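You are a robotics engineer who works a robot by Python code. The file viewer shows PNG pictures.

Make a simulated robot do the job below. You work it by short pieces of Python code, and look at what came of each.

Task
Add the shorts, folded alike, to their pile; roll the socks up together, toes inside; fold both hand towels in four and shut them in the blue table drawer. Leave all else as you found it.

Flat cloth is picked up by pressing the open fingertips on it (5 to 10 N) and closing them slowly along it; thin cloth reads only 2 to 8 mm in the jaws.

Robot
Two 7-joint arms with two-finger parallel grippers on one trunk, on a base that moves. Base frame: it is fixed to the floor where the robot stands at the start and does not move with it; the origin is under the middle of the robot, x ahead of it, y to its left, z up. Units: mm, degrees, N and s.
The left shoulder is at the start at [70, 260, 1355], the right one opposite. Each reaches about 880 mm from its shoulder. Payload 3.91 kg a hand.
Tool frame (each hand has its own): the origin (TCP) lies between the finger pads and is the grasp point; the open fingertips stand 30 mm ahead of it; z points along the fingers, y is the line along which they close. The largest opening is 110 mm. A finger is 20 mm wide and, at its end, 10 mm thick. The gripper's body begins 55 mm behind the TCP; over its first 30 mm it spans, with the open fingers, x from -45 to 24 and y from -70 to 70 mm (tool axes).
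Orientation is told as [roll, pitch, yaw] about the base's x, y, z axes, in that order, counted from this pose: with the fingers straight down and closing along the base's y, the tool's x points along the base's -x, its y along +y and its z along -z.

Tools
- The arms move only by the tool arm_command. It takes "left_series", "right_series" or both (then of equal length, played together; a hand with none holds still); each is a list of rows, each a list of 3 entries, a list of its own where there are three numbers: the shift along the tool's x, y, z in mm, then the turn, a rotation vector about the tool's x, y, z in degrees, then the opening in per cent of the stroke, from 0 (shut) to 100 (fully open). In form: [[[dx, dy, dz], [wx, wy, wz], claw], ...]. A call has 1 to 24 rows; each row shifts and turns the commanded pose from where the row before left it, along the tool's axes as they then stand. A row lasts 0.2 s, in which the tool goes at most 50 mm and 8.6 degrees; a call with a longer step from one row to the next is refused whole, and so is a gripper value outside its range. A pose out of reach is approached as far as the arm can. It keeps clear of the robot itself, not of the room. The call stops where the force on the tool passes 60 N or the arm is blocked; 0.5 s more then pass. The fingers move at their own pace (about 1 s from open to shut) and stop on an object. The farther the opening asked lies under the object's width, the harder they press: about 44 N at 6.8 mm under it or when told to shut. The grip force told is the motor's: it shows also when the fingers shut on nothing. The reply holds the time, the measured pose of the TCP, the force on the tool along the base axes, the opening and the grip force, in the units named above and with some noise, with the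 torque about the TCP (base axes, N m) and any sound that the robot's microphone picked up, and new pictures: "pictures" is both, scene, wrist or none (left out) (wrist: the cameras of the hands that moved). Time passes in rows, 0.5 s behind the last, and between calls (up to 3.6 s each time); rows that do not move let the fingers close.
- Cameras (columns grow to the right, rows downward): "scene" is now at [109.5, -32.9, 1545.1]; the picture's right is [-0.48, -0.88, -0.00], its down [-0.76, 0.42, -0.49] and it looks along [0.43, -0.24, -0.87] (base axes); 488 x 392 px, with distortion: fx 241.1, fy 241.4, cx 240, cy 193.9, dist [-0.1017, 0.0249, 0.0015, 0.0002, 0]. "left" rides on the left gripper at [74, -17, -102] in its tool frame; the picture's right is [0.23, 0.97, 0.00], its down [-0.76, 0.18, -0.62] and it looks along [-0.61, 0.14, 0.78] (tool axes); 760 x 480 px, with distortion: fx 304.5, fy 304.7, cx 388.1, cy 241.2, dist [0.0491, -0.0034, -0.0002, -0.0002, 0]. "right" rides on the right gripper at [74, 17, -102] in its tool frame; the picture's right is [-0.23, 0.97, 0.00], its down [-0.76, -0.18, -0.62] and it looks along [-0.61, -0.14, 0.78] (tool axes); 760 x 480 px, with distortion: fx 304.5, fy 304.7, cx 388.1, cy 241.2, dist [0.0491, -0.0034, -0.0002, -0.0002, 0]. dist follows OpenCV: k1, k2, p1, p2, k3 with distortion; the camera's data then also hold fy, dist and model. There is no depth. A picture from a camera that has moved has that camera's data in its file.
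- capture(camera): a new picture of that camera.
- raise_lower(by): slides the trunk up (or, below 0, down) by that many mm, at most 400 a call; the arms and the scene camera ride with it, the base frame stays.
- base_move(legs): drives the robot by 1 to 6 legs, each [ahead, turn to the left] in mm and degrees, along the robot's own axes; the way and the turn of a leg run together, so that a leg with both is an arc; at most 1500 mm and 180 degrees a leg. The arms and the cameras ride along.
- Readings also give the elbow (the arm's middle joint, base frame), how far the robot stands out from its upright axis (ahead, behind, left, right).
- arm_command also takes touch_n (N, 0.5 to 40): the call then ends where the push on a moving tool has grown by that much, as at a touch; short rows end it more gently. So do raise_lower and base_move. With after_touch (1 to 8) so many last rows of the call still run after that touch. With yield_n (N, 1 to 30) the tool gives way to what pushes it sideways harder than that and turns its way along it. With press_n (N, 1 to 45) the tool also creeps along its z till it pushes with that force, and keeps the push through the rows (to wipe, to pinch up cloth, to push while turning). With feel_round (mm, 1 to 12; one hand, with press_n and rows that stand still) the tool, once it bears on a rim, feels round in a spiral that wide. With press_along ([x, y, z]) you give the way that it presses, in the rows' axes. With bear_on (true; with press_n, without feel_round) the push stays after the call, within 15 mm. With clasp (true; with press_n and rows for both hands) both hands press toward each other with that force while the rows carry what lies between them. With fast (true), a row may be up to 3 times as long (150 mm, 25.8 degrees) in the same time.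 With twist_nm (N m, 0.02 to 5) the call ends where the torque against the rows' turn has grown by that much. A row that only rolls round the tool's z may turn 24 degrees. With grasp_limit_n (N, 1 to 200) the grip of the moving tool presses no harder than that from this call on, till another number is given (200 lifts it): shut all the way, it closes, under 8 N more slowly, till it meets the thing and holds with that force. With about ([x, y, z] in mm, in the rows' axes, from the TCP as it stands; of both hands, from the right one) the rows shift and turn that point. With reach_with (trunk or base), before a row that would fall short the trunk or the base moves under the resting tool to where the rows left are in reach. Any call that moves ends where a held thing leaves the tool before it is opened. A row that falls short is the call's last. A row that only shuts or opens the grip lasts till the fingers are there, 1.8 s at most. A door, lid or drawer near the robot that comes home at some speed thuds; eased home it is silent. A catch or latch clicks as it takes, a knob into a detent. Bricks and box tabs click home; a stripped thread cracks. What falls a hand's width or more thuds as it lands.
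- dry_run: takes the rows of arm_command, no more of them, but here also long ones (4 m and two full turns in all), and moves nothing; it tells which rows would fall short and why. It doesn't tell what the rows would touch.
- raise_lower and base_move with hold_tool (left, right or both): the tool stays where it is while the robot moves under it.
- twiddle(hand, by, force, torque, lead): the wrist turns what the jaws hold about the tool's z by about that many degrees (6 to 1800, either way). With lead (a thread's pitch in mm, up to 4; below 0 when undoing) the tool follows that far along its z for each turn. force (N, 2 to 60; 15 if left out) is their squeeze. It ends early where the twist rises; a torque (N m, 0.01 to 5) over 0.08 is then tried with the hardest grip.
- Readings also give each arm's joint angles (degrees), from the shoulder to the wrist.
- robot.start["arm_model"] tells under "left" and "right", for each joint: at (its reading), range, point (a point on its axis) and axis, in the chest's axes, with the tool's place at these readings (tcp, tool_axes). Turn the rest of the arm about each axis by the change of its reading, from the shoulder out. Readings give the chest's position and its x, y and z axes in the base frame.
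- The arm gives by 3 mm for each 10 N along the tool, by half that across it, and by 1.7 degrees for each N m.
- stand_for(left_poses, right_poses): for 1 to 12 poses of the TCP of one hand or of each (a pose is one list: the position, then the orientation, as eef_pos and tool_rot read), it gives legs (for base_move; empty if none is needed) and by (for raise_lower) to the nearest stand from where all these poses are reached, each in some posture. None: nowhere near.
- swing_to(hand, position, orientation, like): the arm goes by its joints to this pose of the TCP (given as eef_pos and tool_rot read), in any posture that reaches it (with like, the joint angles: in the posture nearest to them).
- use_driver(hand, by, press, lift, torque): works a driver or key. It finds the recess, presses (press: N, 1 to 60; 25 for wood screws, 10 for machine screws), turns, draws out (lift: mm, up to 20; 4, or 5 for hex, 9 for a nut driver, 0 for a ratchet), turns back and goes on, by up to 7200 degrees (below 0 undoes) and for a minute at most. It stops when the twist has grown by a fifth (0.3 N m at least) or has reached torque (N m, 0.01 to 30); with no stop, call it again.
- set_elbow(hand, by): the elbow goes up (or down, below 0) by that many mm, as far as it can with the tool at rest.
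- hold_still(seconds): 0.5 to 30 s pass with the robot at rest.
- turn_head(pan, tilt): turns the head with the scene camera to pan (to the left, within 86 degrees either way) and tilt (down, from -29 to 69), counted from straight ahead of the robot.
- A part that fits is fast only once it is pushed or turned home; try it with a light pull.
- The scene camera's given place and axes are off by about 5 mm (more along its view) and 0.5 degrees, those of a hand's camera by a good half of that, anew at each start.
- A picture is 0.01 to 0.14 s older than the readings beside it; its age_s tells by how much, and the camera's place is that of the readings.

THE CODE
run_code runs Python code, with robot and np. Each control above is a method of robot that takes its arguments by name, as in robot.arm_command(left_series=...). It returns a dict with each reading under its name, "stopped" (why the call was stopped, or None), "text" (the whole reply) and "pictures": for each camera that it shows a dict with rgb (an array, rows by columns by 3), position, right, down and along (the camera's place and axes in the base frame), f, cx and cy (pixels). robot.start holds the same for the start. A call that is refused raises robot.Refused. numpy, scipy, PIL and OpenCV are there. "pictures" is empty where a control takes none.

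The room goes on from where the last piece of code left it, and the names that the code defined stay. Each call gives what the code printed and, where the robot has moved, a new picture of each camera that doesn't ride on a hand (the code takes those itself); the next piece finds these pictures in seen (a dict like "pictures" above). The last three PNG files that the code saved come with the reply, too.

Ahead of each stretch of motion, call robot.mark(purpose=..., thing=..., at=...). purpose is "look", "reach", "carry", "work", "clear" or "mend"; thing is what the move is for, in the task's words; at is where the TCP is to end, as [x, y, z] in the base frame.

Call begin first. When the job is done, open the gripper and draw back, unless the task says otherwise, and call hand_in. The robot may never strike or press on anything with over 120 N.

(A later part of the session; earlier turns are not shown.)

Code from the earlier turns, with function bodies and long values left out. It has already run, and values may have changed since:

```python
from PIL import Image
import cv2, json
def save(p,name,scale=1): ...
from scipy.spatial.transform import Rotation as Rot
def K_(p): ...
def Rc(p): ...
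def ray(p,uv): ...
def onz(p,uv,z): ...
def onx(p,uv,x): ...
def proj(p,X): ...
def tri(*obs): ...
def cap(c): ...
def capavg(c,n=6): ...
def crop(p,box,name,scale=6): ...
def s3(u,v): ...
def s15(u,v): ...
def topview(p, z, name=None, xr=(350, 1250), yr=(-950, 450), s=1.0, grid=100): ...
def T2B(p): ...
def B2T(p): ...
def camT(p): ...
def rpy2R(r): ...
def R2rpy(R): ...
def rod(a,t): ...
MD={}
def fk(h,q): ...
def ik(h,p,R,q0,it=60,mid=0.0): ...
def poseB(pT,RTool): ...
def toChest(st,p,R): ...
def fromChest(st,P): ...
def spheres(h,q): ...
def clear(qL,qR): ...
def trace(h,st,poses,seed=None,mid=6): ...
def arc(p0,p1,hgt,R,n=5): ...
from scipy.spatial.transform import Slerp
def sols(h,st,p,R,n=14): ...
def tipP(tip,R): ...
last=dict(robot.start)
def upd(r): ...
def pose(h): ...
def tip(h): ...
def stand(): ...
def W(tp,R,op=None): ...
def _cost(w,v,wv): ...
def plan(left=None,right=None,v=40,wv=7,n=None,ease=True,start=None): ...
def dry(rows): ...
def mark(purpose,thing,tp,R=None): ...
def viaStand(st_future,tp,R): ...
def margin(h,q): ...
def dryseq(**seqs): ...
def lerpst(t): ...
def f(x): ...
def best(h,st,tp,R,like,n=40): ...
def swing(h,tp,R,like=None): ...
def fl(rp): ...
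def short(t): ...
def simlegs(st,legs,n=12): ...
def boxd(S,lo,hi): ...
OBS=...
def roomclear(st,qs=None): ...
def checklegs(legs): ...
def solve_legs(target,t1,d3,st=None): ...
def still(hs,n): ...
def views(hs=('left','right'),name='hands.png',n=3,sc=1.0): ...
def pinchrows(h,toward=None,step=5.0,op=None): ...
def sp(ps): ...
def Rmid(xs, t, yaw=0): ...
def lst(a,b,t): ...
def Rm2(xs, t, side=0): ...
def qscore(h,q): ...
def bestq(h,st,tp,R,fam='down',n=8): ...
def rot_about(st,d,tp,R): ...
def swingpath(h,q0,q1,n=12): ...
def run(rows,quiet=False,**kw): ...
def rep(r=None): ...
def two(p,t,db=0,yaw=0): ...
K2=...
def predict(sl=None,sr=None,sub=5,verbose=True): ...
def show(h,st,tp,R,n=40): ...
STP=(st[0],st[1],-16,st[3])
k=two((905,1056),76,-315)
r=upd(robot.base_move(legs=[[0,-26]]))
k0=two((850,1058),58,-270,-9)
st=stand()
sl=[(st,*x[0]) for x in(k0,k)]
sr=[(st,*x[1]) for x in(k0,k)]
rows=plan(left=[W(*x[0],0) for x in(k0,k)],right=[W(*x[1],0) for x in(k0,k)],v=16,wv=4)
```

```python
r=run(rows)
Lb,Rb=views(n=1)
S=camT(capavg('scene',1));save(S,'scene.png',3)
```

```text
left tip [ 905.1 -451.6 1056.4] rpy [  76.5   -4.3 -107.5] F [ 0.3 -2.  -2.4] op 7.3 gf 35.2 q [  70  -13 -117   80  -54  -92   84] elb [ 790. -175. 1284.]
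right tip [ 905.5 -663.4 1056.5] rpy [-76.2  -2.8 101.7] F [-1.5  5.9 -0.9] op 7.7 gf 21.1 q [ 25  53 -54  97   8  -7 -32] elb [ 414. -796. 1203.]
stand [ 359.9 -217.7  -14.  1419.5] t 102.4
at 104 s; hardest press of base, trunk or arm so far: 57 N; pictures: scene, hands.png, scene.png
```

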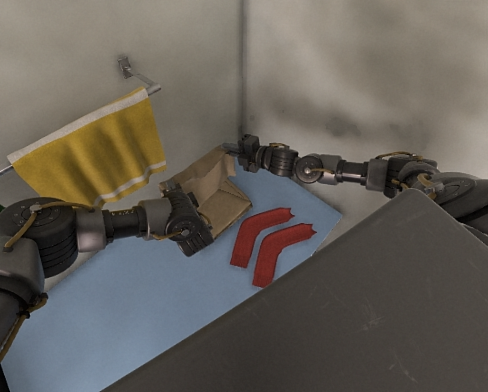

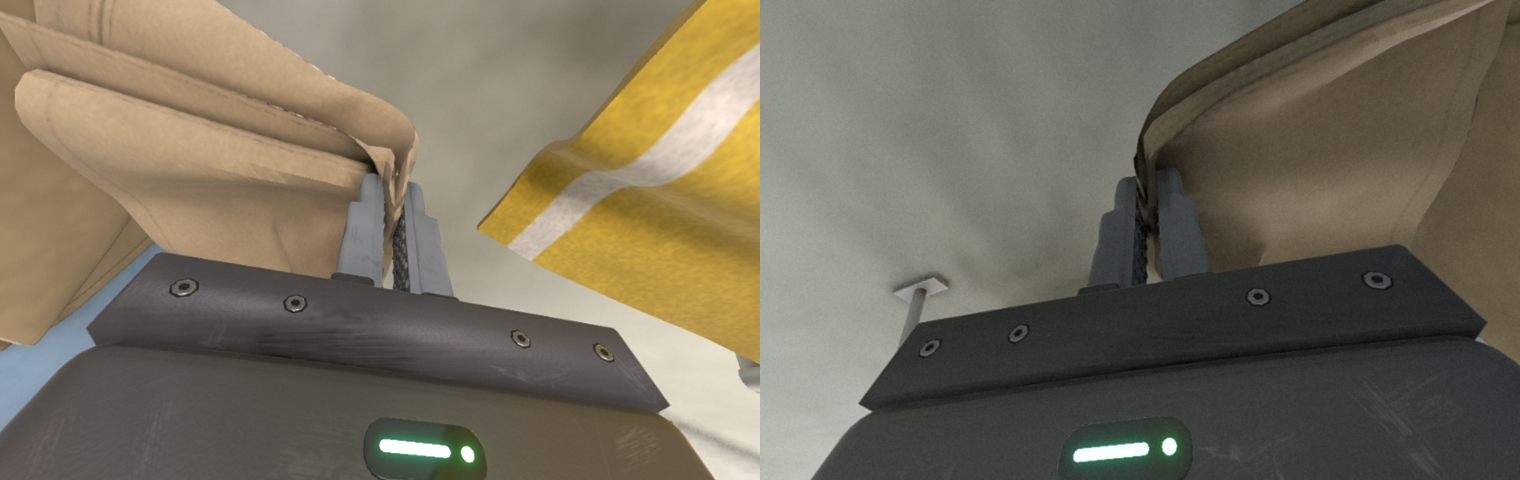

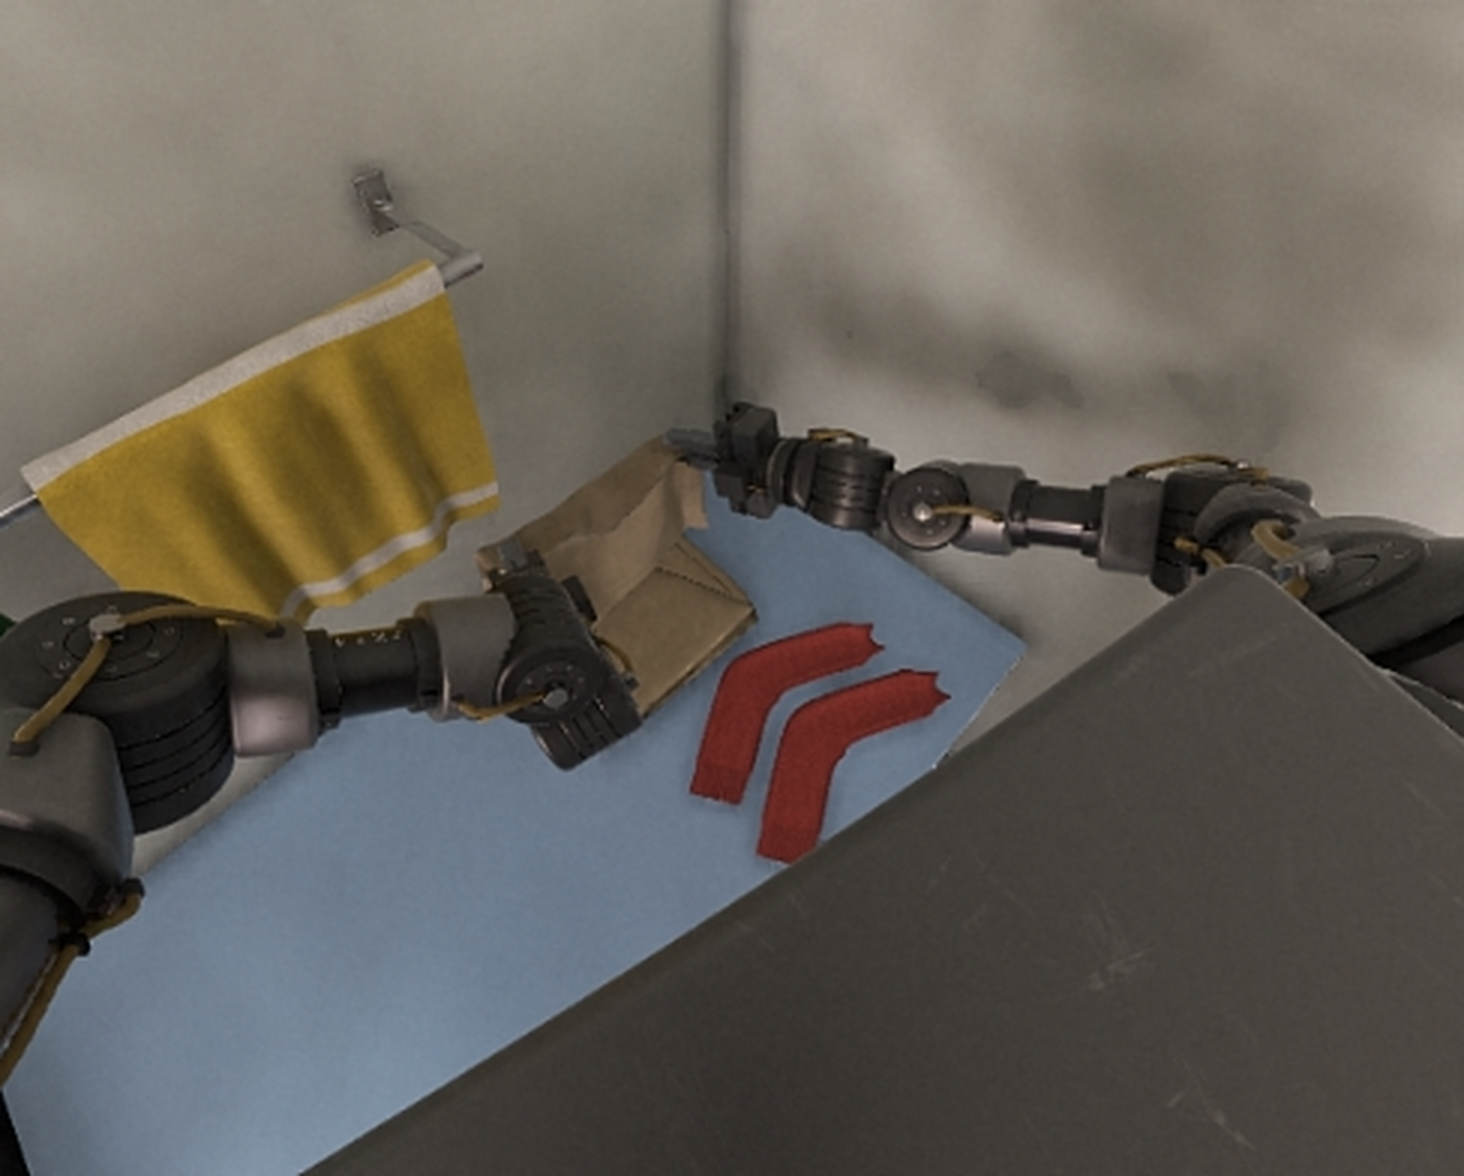

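```python
Lb,Rb=views(n=2);save(Lb,'left.png',1.5);save(Rb,'right.png',1.5)
def onb(p,uv,b):
    o,d=ray(p,uv);return o+d*(b-o[1])/d[1]
def sideview(p,b,name,ar=(780,1120),zr=(760,1100),s=2.5,grid=20):
    As=np.arange(ar[0],ar[1],1/s);Zs=np.arange(zr[1],zr[0],-1/s)
    Z,A=np.meshgrid(Zs,As,indexing='ij');P=np.stack([A.ravel(),np.full(A.size,b),Z.ravel()],1)
    Xc=(P-np.array(p['position']))@Rc(p).T
    x=Xc[:,0]/Xc[:,2];y=Xc[:,1]/Xc[:,2];r2=x*x+y*y;k1,k2,p1,p2,k3=p['dist'];f=1+k1*r2+k2*r2**2
    u=x*f*p['f']+p['cx'];v=y*f*p['fy']+p['cy'];bad=(Xc[:,2]<=0)|(r2>4);u[bad]=-9
    im=cv2.remap(p['rgb'],u.reshape(A.shape).astype(np.float32),v.reshape(A.shape).astype(np.float32),cv2.INTER_CUBIC);ov=im.copy()
    for g in range(ar[0],ar[1],grid): c=int((g-ar[0])*s);cv2.line(ov,(c,0),(c,9999),(255,255,255),1);[cv2.putText(i,str(g),(c+1,12),0,0.4,(255,255,0),1) for i in(im,ov)]
    for g in range(zr[0],zr[1],grid): c=int((zr[1]-g)*s);cv2.line(ov,(0,c),(9999,c),(255,255,255),1);[cv2.putText(i,str(g),(1,c-2),0,0.4,(255,255,0),1) for i in(im,ov)]
    im=cv2.addWeighted(im,.75,ov,.25,0)
    if name: Image.fromarray(im).save(name)
    return im
Image.fromarray(np.hstack([sideview(Lb,-440,None,ar=(800,1040)),sideview(Rb,-700,None,ar=(800,1040))])).save('a.png')
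print(Lb['position'],Rb['position'])
```

```text
[ 800.5139295 -340.5700349 1065.8      ] [ 790.17823168 -762.65725734 1067.2       ]
at 105 s; hardest press of base, trunk or arm so far: 57 N; pictures: left.png, right.png, a.png
```

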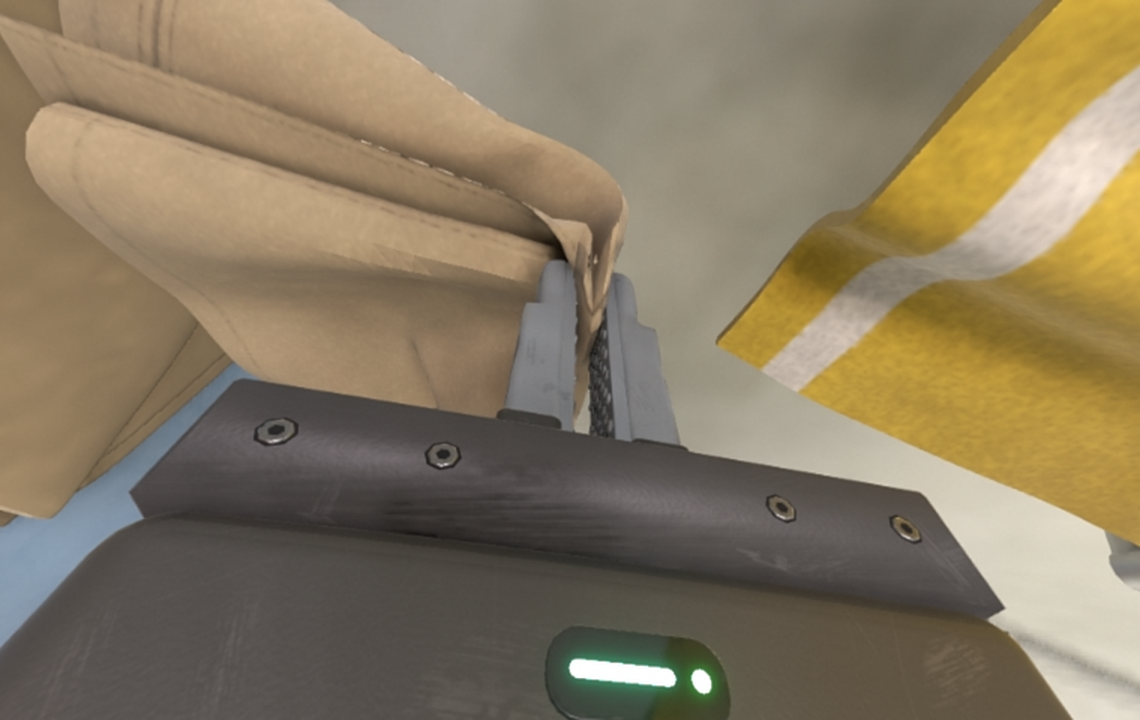

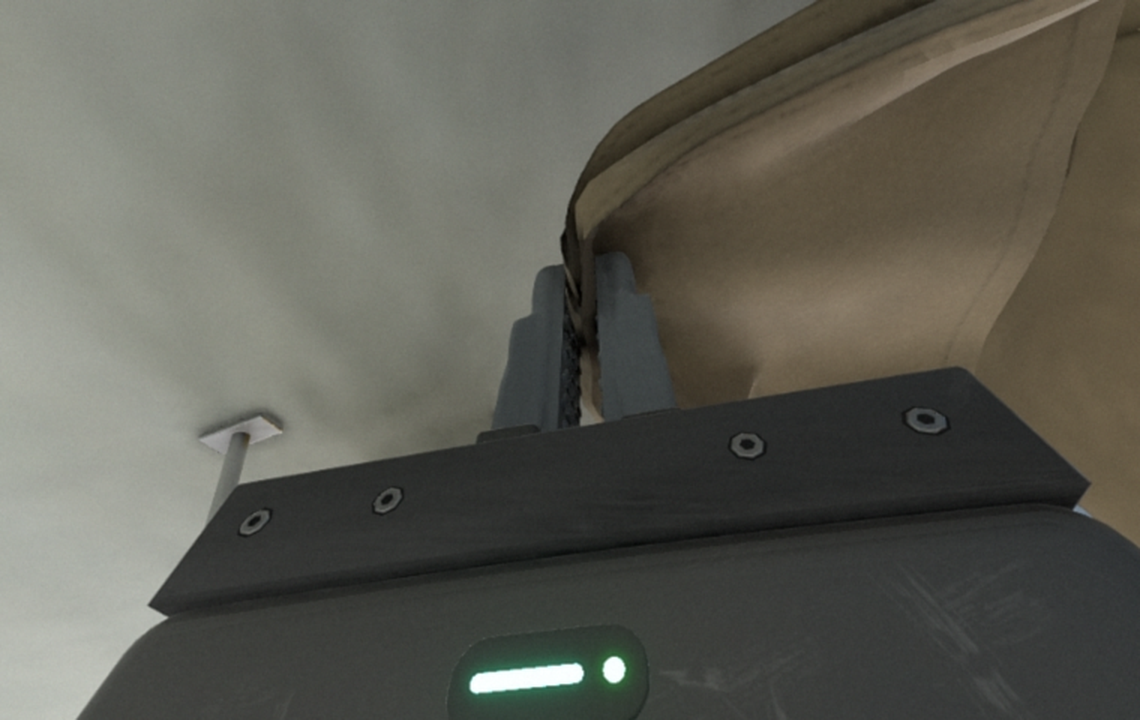

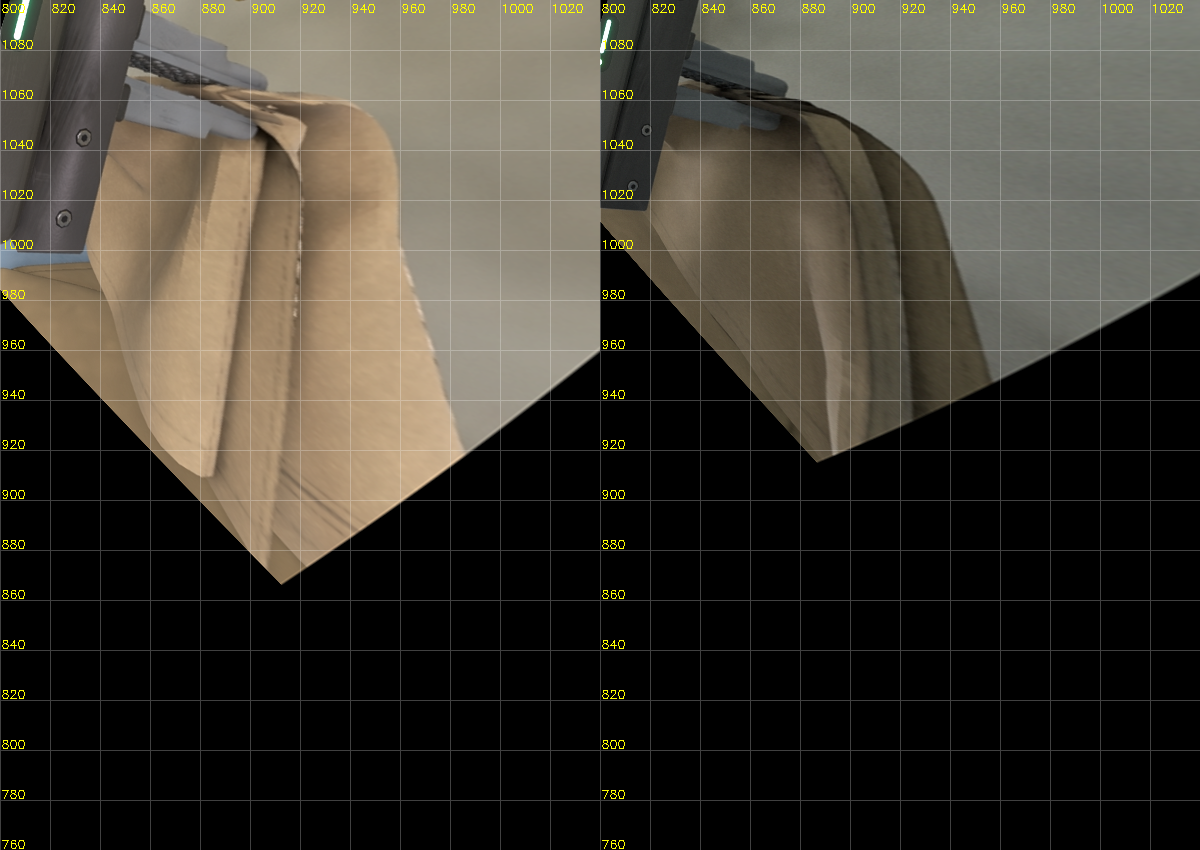

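```python
st=stand();bL,bR=-138.,-347.
KA=[two((950,1034),82,-315),two((1018,1028),82,-315)]
KB=[two((1014,1008),80,-315),two((988,989),78,-315),two((938,943),72,-315),two((880,883),65,-315),two((835,830),58,-315)]
sl=[(st,*x[0]) for x in KA+KB];sr=[(st,*x[1]) for x in KA+KB]
predict(sl,sr);print(short(dryseq(left=sl,right=sr)))
```

```text
1 e 0 {'towel': 19, 'wallR': 71, 'wall': 117, 'arms': 174, 'counter': 495} ([73, -20, -136, 67, -44, -83, 89], [770, -208, 1297]) ([27, 44, -55, 82, 12, 3, -36], [450, -760, 1171])
2 e 0 {'towel': -23, 'wallR': 105, 'wall': 49, 'arms': 174, 'counter': 500} ([74, -20, -145, 57, -26, -71, 79], [774, -205, 1300]) ([36, 35, -56, 66, 7, 8, -36], [515, -728, 1168])
3 e 0 {'towel': -19, 'wallR': 133, 'wall': 50, 'arms': 174, 'counter': 497} ([72, -20, -145, 55, -22, -69, 75], [771, -201, 1287]) ([36, 35, -56, 64, 7, 9, -36], [515, -724, 1164])
4 e 0 {'towel': -2, 'wallR': 128, 'wall': 58, 'arms': 174, 'counter': 495} ([70, -20, -144, 57, -23, -72, 76], [766, -201, 1277]) ([32, 37, -57, 68, 7, 7, -36], [495, -732, 1160])
5 e 0 {'towel': 21, 'wallR': 118, 'wall': 89, 'arms': 174, 'counter': 488} ([65, -20, -141, 58, -24, -72, 76], [752, -200, 1251]) ([27, 40, -58, 72, 7, 5, -35], [461, -742, 1156])
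6 e 0 {'towel': 77, 'wallR': 115, 'wall': 140, 'arms': 174, 'counter': 475} ([58, -21, -141, 56, -21, -71, 73], [725, -199, 1214]) ([22, 42, -59, 73, 7, 4, -34], [431, -745, 1149])
7 e 0 {'towel': 128, 'wallR': 115, 'wall': 195, 'arms': 174, 'counter': 460} ([50, -21, -140, 51, -13, -67, 67], [697, -192, 1180]) ([19, 42, -61, 71, 5, 3, -33], [416, -742, 1144])
every row is in reach
at 105 s; hardest press of base, trunk or arm so far: 57 N; pictures: scene
```

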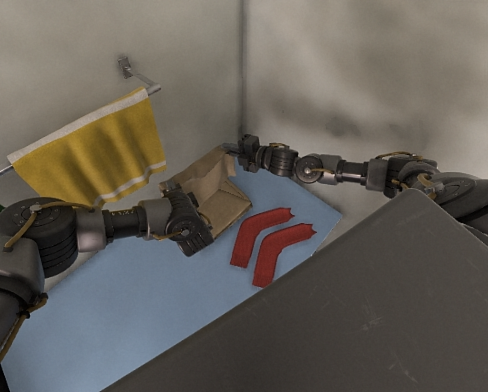

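```python
mark('carry','shorts',tip('left'),pose('left')[1])
r=upd(robot.set_elbow(hand='left',by=-70));rep(r)
predict(sl,sr);print(short(dryseq(left=sl,right=sr)))
```

```text
left hand out of reach, approached as far as the arm can : row 1
left tip [ 905.3 -451.9 1055.7] rpy [  76.4   -4.3 -107.5] F [ 0.3 -1.9 -1.9] op 7.3 gf 34.0 q [  72  -10 -127   86   -2  -92   42] elb [ 806. -154. 1290.]
right tip [ 905.1 -663.5 1056.1] rpy [-76.1  -2.8 101.6] F [-1.7  5.6 -1.1] op 7.7 gf 21.9 q [ 25  53 -54  97   8  -8 -32] elb [ 414. -797. 1203.]
stand [ 359.9 -217.7  -14.  1419.5] t 108.2
1 e 0 {'towel': 19, 'wallR': 71, 'wall': 117, 'arms': 174, 'counter': 489} ([72, -14, -137, 72, 0, -86, 48], [790, -172, 1285]) ([27, 44, -55, 82, 12, 3, -36], [450, -760, 1171])
2 e 0 {'towel': -23, 'wallR': 105, 'wall': 49, 'arms': 174, 'counter': 489} ([71, -14, -139, 59, 1, -74, 48], [790, -169, 1281]) ([36, 35, -56, 66, 7, 8, -36], [515, -728, 1168])
3 e 0 {'towel': -19, 'wallR': 133, 'wall': 50, 'arms': 174, 'counter': 486} ([69, -14, -139, 57, 1, -72, 49], [783, -170, 1268]) ([36, 35, -56, 64, 7, 9, -36], [515, -724, 1164])
4 e 0 {'towel': -2, 'wallR': 128, 'wall': 58, 'arms': 174, 'counter': 482} ([67, -14, -139, 59, 1, -74, 49], [778, -171, 1258]) ([32, 37, -57, 68, 7, 7, -36], [495, -732, 1160])
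5 e 0 {'towel': 21, 'wallR': 118, 'wall': 89, 'arms': 174, 'counter': 472} ([62, -15, -137, 60, 0, -75, 49], [762, -170, 1232]) ([27, 40, -58, 72, 7, 5, -35], [461, -742, 1156])
6 e 0 {'towel': 77, 'wallR': 115, 'wall': 140, 'arms': 174, 'counter': 457} ([55, -16, -136, 57, 0, -73, 50], [730, -173, 1196]) ([22, 42, -59, 73, 7, 4, -34], [431, -745, 1149])
7 e 0 {'towel': 123, 'wallR': 115, 'wall': 195, 'arms': 174, 'counter': 445} ([48, -18, -136, 51, 0, -68, 51], [698, -174, 1166]) ([19, 42, -61, 71, 5, 3, -33], [416, -742, 1144])
every row is in reach
at 108 s; hardest press of base, trunk or arm so far: 57 N; pictures: scene
```

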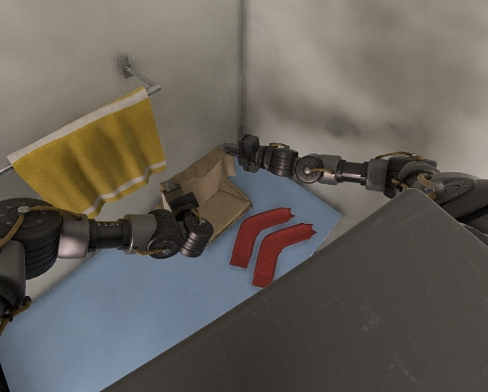

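```python
def two(p,t,db=0,yaw=0,ll=-32):
    c=np.array([p[0],(bL+bR)/2+db,p[1]]);Rz=Rot.from_euler('z',yaw,degrees=True).as_matrix();hw=(bL-bR)/2
    return (c+Rz@[0,hw,0],Rz@Rm2(1,t,ll)),(c+Rz@[0,-hw,0],Rz@Rm2(-1,t,12))
KA=[two((950,1034),82,-315,ll=-26),two((1018,1028),82,-315)]
KB=[two((1014,1008),80,-315),two((988,989),78,-315),two((938,943),72,-315),two((880,883),65,-315),two((835,830),58,-315)]
sl=[(st,*x[0]) for x in KA+KB];sr=[(st,*x[1]) for x in KA+KB]
predict(sl,sr);txt=dryseq(left=sl,right=sr);print(short(txt))
if 'every' in txt:
    mark('carry','shorts',*KA[-1][1])
    r=run(plan(left=[W(*x[0],0) for x in KA],right=[W(*x[1],0) for x in KA],v=11,wv=3))
    Lb,Rb=views(n=2)
    S=camT(capavg('scene',2));crop(S,(120,100,320,260),'a.png',5)
    sideview(Lb,-425,'b.png',ar=(880,1120),zr=(780,1080))
```

```text
1 e 3 {'towel': 16, 'wallR': 71, 'wall': 117, 'arms': 178, 'counter': 491} ([78, -18, -145, 75, -21, -82, 76], [789, -194, 1321]) ([27, 44, -55, 82, 12, 3, -36], [450, -760, 1171])
2 e 0 {'towel': -22, 'wallR': 105, 'wall': 48, 'arms': 189, 'counter': 457} ([68, -6, -142, 61, 38, -59, 18], [805, -120, 1258]) ([36, 35, -56, 66, 7, 8, -36], [515, -728, 1168])
3 e 0 {'towel': -17, 'wallR': 133, 'wall': 49, 'arms': 190, 'counter': 449} ([66, -6, -141, 59, 36, -57, 19], [799, -120, 1245]) ([36, 35, -56, 64, 7, 9, -36], [515, -724, 1164])
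4 e 0 {'towel': -1, 'wallR': 128, 'wall': 57, 'arms': 190, 'counter': 445} ([64, -7, -142, 61, 37, -59, 19], [792, -122, 1236]) ([32, 37, -57, 68, 7, 7, -36], [495, -732, 1160])
5 e 0 {'towel': 21, 'wallR': 118, 'wall': 88, 'arms': 190, 'counter': 431} ([60, -8, -141, 62, 37, -60, 20], [774, -123, 1210]) ([27, 40, -58, 72, 7, 5, -35], [461, -742, 1156])
6 e 0 {'towel': 75, 'wallR': 115, 'wall': 139, 'arms': 190, 'counter': 413} ([52, -9, -140, 59, 36, -59, 22], [742, -126, 1174]) ([22, 42, -59, 73, 7, 4, -34], [431, -745, 1149])
7 e 0 {'towel': 112, 'wallR': 115, 'wall': 194, 'arms': 190, 'counter': 399} ([45, -10, -138, 54, 32, -54, 26], [708, -126, 1144]) ([19, 42, -61, 71, 5, 3, -33], [416, -742, 1144])
every row is in reach
left tip [1018.1 -452.4 1028.7] rpy [  83.2   -4.4 -121.4] F [ 0.5 -1.5 -2.1] op 7.0 gf 34.5 q [  57   -1 -120   60   46  -46  -10] elb [ 785.  -88. 1202.]
right tip [1018.  -661.1 1028.1] rpy [-82.2  -1.8 101.8] F [-2.2  5.7 -0.1] op 7.7 gf 21.7 q [ 36  35 -55  67   7   8 -36] elb [ 514. -729. 1166.]
stand [ 359.9 -217.7  -14.  1419.2] t 113.2
at 115 s; hardest press of base, trunk or arm so far: 57 N; pictures: scene, hands.png, a.png, b.png
```

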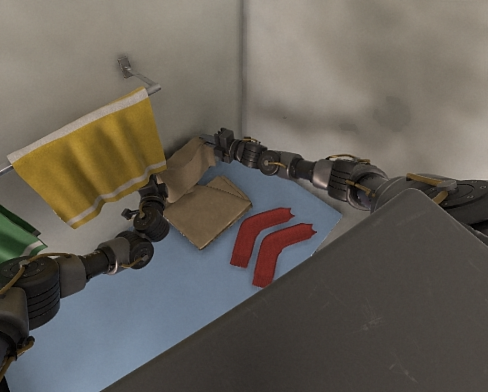

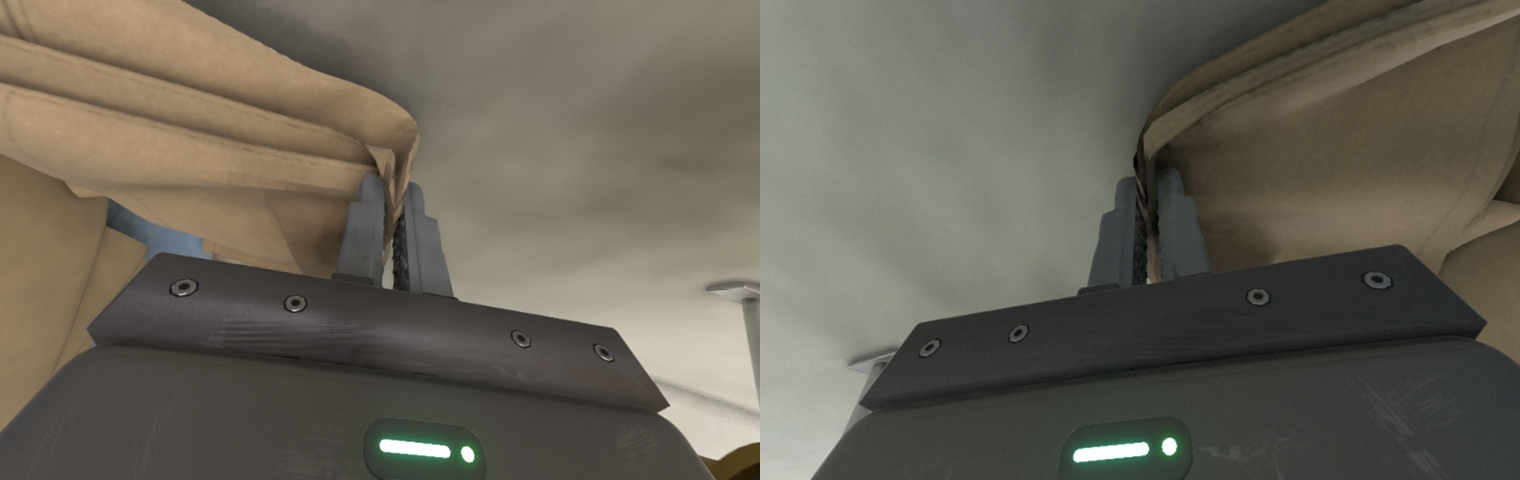

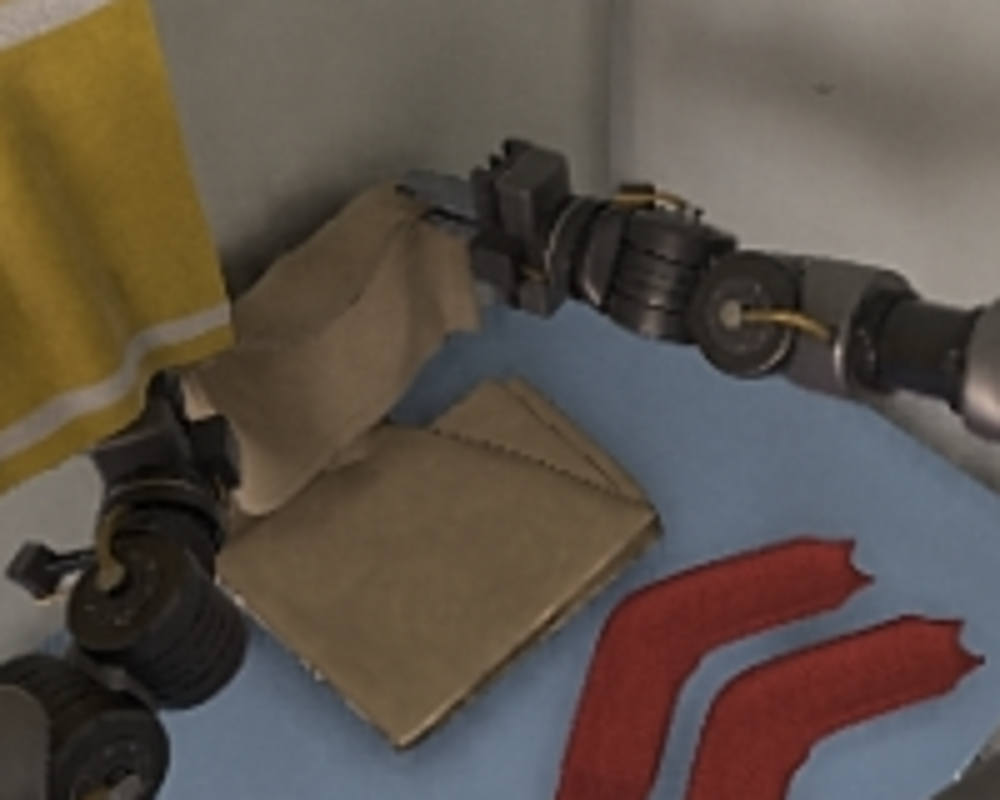

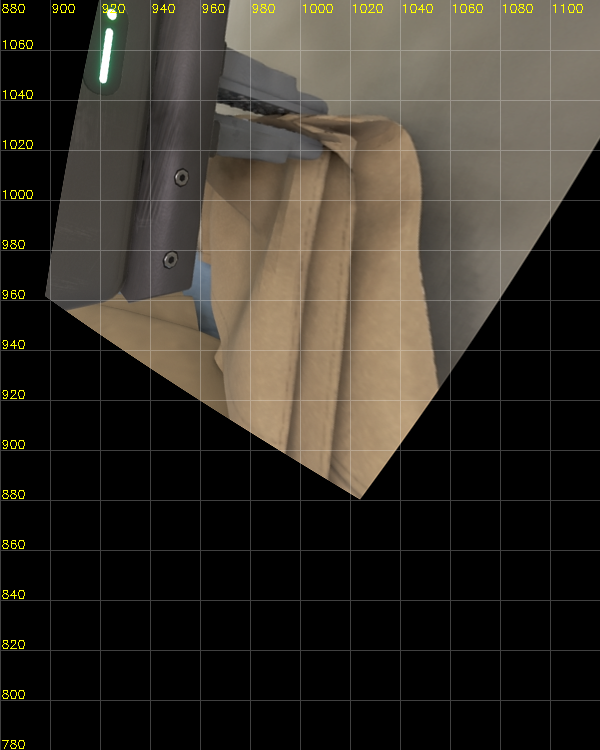

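```python
mark('carry','shorts',*KB[-1][1])
r=run(plan(left=[W(*x[0],0) for x in KB[:3]],right=[W(*x[1],0) for x in KB[:3]],v=10,wv=3))
Lb,Rb=views(n=2)
S=camT(capavg('scene',2));crop(S,(120,100,320,260),'a.png',5)
Image.fromarray(np.hstack([sideview(Lb,-440,None,ar=(860,1100),zr=(780,1000)),sideview(Rb,-690,None,ar=(860,1100),zr=(780,1000))])).save('b.png')
```

```text
left tip [ 937.9 -451.9  943.4] rpy [  74.8   -9.1 -121.1] F [ 0.3 -3.  -1.3] op 7.0 gf 34.7 q [  49   -2 -121   60   47  -47   -9] elb [ 745.  -90. 1159.]
right tip [ 937.9 -662.8  942.3] rpy [-72.8  -3.4 101.6] F [-1.5  6.1 -0.2] op 7.7 gf 21.3 q [ 27  40 -57  72   7   5 -36] elb [ 460. -741. 1153.]
stand [ 359.9 -217.7  -14.  1420.1] t 118.3
at 119 s; hardest press of base, trunk or arm so far: 57 N; pictures: scene, hands.png, a.png, b.png
```

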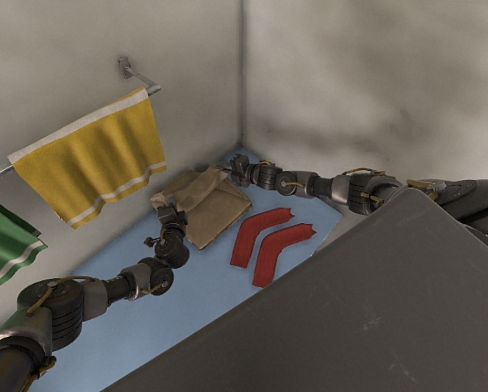

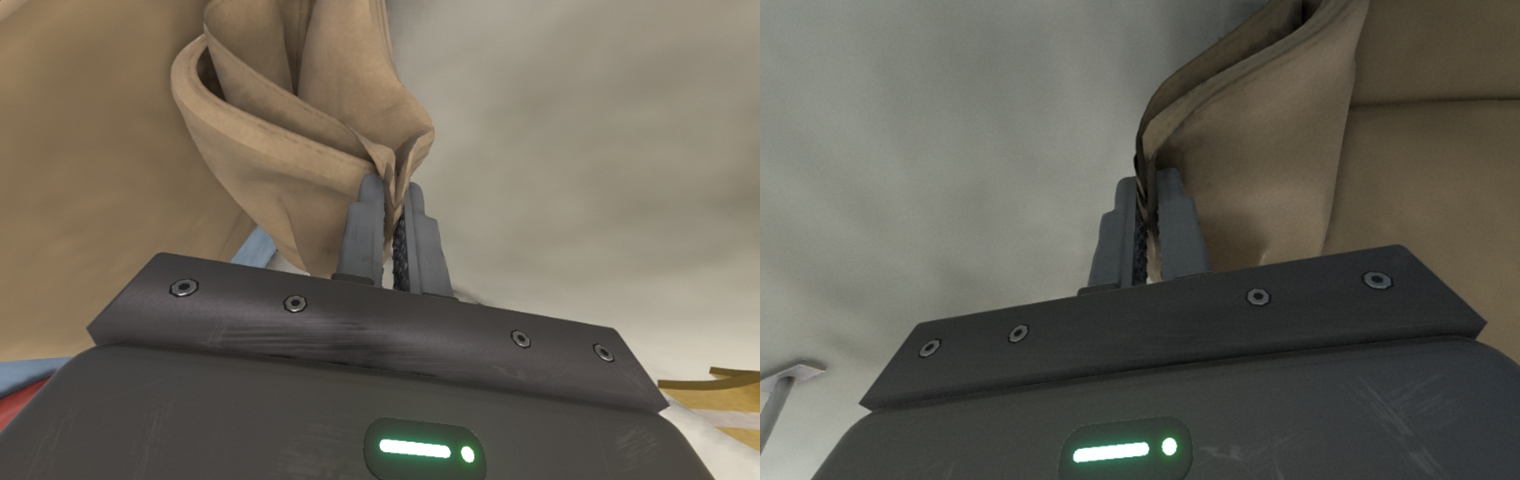

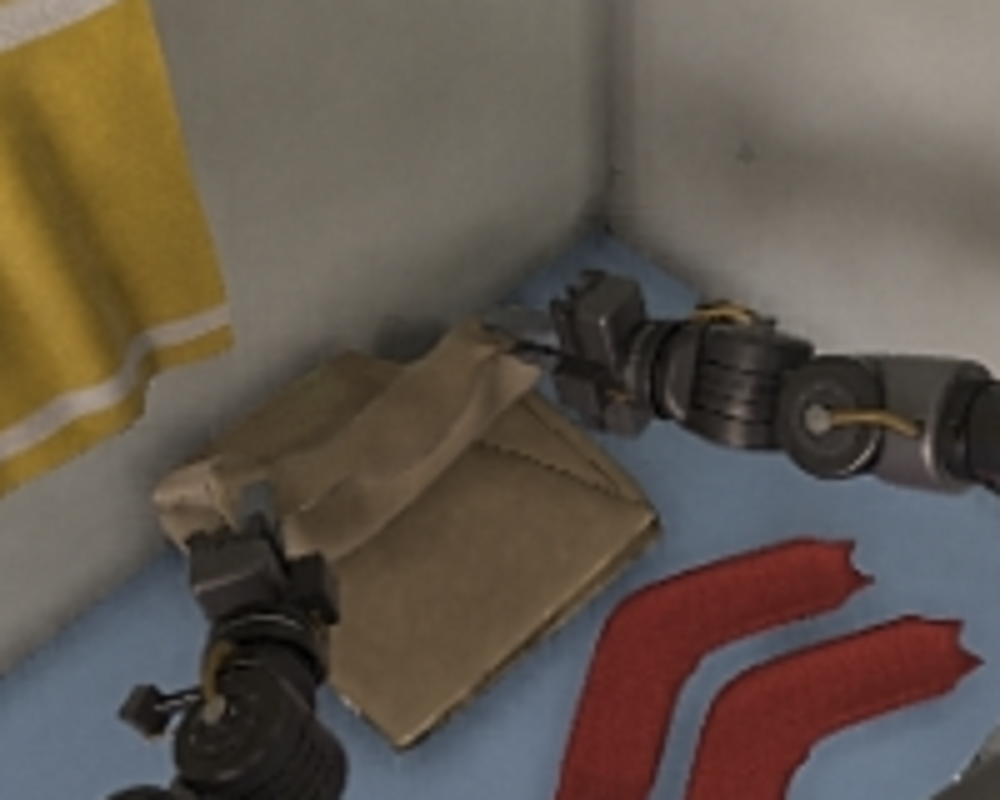

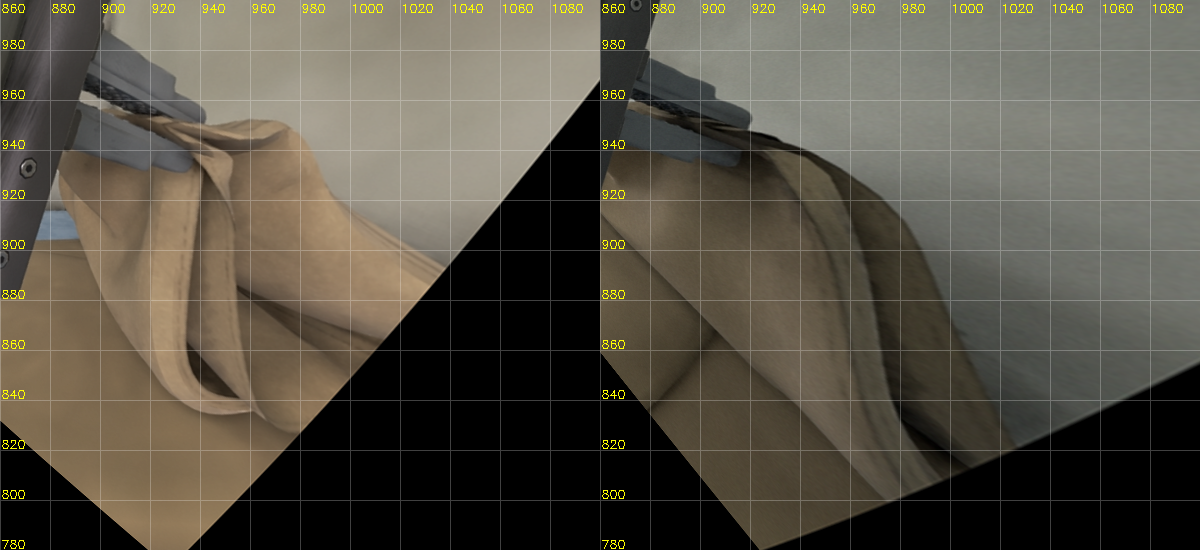

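```python
KC=[two((878,885),66,-315),two((830,834),60,-315)]
sl=[(st,*x[0]) for x in KC];sr=[(st,*x[1]) for x in KC]
print(short(dryseq(left=sl,right=sr)))
r=run(plan(left=[W(*x[0],0) for x in KC],right=[W(*x[1],0) for x in KC],v=12,wv=3))
Lb,Rb=views(n=2)
S=camT(capavg('scene',3));crop(S,(120,100,320,260),'a.png',5)
topview(S,828,'top.png',xr=(700,1120),yr=(-820,-320),s=2,grid=50)
```

```text
every row is in reach
left tip [ 830.7 -453.2  834.5] rpy [  64.2  -15.4 -118.3] F [ 0.5 -0.5 -0.4] op 7.0 gf 34.6 q [  35   -7 -121   51   44  -44   -2] elb [ 670. -103. 1106.]
right tip [ 829.2 -661.6  834.9] rpy [-60.2  -6.2 100.3] F [-0.8  3.8 -0.1] op 7.7 gf 21.2 q [ 17  43 -59  72   6   4 -35] elb [ 406. -743. 1141.]
stand [ 359.9 -217.7  -14.  1419.2] t 121.9
at 124 s; hardest press of base, trunk or arm so far: 57 N; pictures: scene, hands.png, a.png, top.png
```

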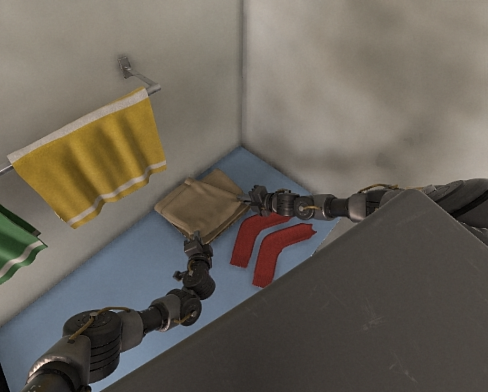

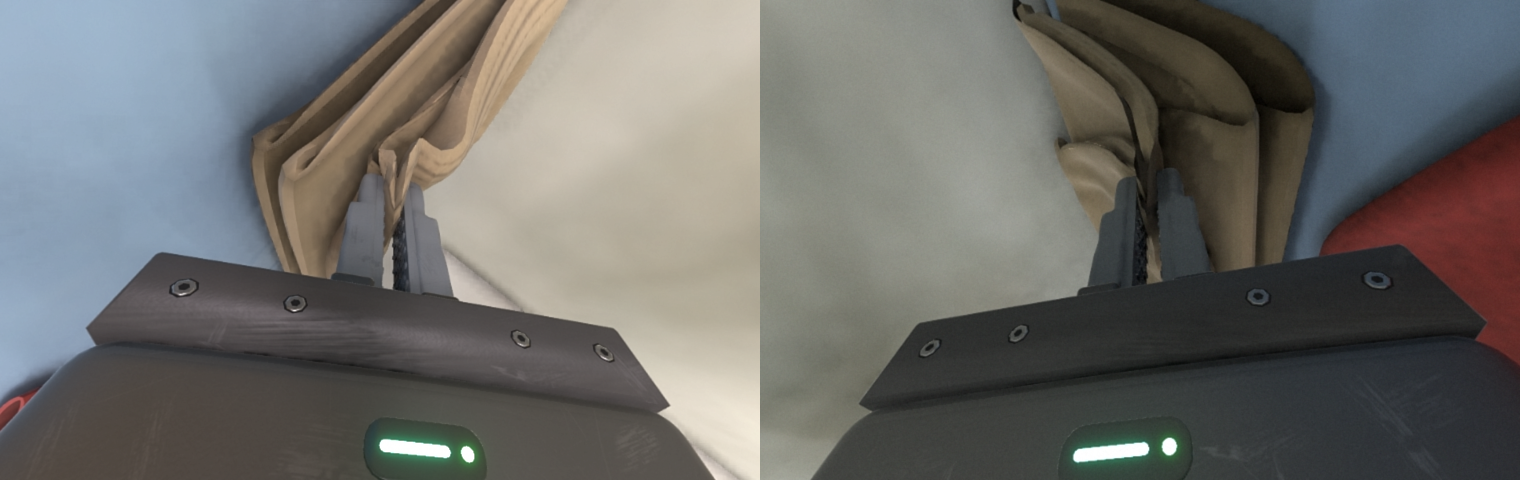

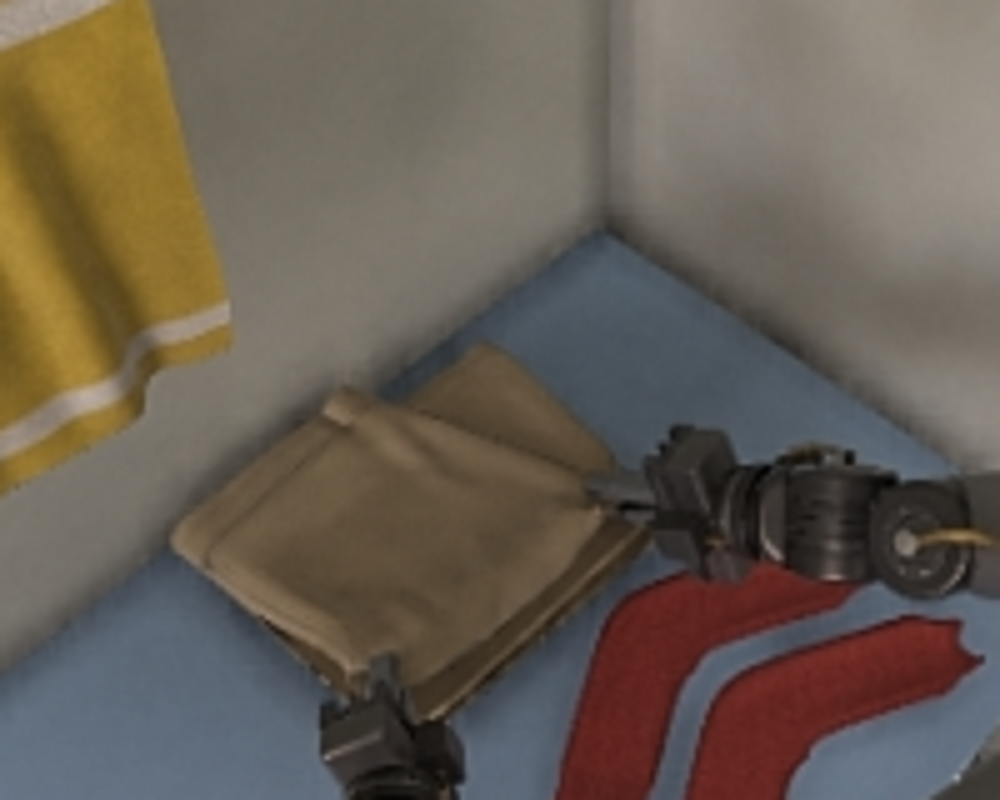

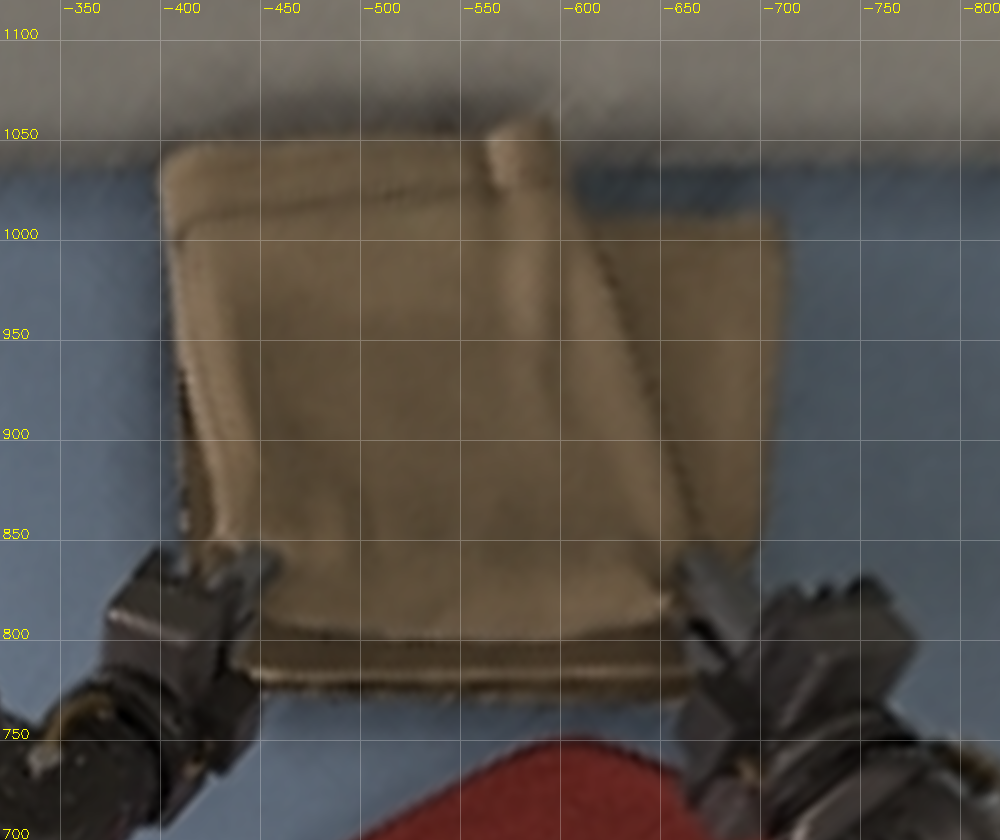

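```python
k1=two((819,834),60,-315);k2=two((818,840),60,-315);k3=two((775,850),60,-315);k4=two((740,885),55,-315)
ofs=[0,0,10,25];ops=[0,30,32,34]
wl=[W(k[0][0]+[0,o,0],k[0][1],p) for k,o,p in zip((k1,k2,k3,k4),ofs,ops)];wr=[W(k[1][0]+[0,-o*.3,0],k[1][1],p) for k,o,p in zip((k1,k2,k3,k4),ofs,ops)]
mark('clear','shorts',*k4[1])
rows=plan(left=wl[:2],right=wr[:2],v=5,n=5,ease=False);r=run(rows)
rows=plan(left=wl[2:],right=wr[2:],v=15);print(short(dry(rows)));r=run(rows)
Lb,Rb=views(n=2)
S=camT(capavg('scene',5));crop(S,(120,120,340,300),'a.png',5)
topview(S,832,'top.png',xr=(700,1120),yr=(-820,-320),s=2,grid=50)
```

```text
left tip [ 817.4 -452.8  839.6] rpy [  63.7  -15.5 -118.6] F [ 0.5 -0.4 -0.6] op 30.1 gf 0.2 q [  35   -6 -121   55   46  -46   -4] elb [ 672.  -98. 1106.]
right tip [ 818.1 -662.8  840. ] rpy [-60.3  -5.9 100.3] F [-1.3  3.3 -0.3] op 29.7 gf 0.2 q [ 15  44 -58  75   7   3 -35] elb [ 395. -749. 1145.]
stand [ 359.9 -217.7  -14.  1419.2] t 125.9
every row is in reach
left tip [ 740.4 -427.9  884.6] rpy [  59.1  -17.7 -117.2] F [ 0.1 -0.3  0.2] op 33.2 gf 0.1 q [  34   -2 -123   78   66  -57  -26] elb [ 672.  -70. 1097.]
right tip [ 739.6 -669.6  884.8] rpy [-56.   -6.8 100. ] F [-1.6  3.2  0.2] op 32.5 gf 0.0 q [  8  58 -59  96   9  -6 -31] elb [ 337. -798. 1203.]
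stand [ 359.9 -217.7  -14.  1419.5] t 128.0
at 128 s; hardest press of base, trunk or arm so far: 57 N; pictures: scene, hands.png, a.png, top.png
```

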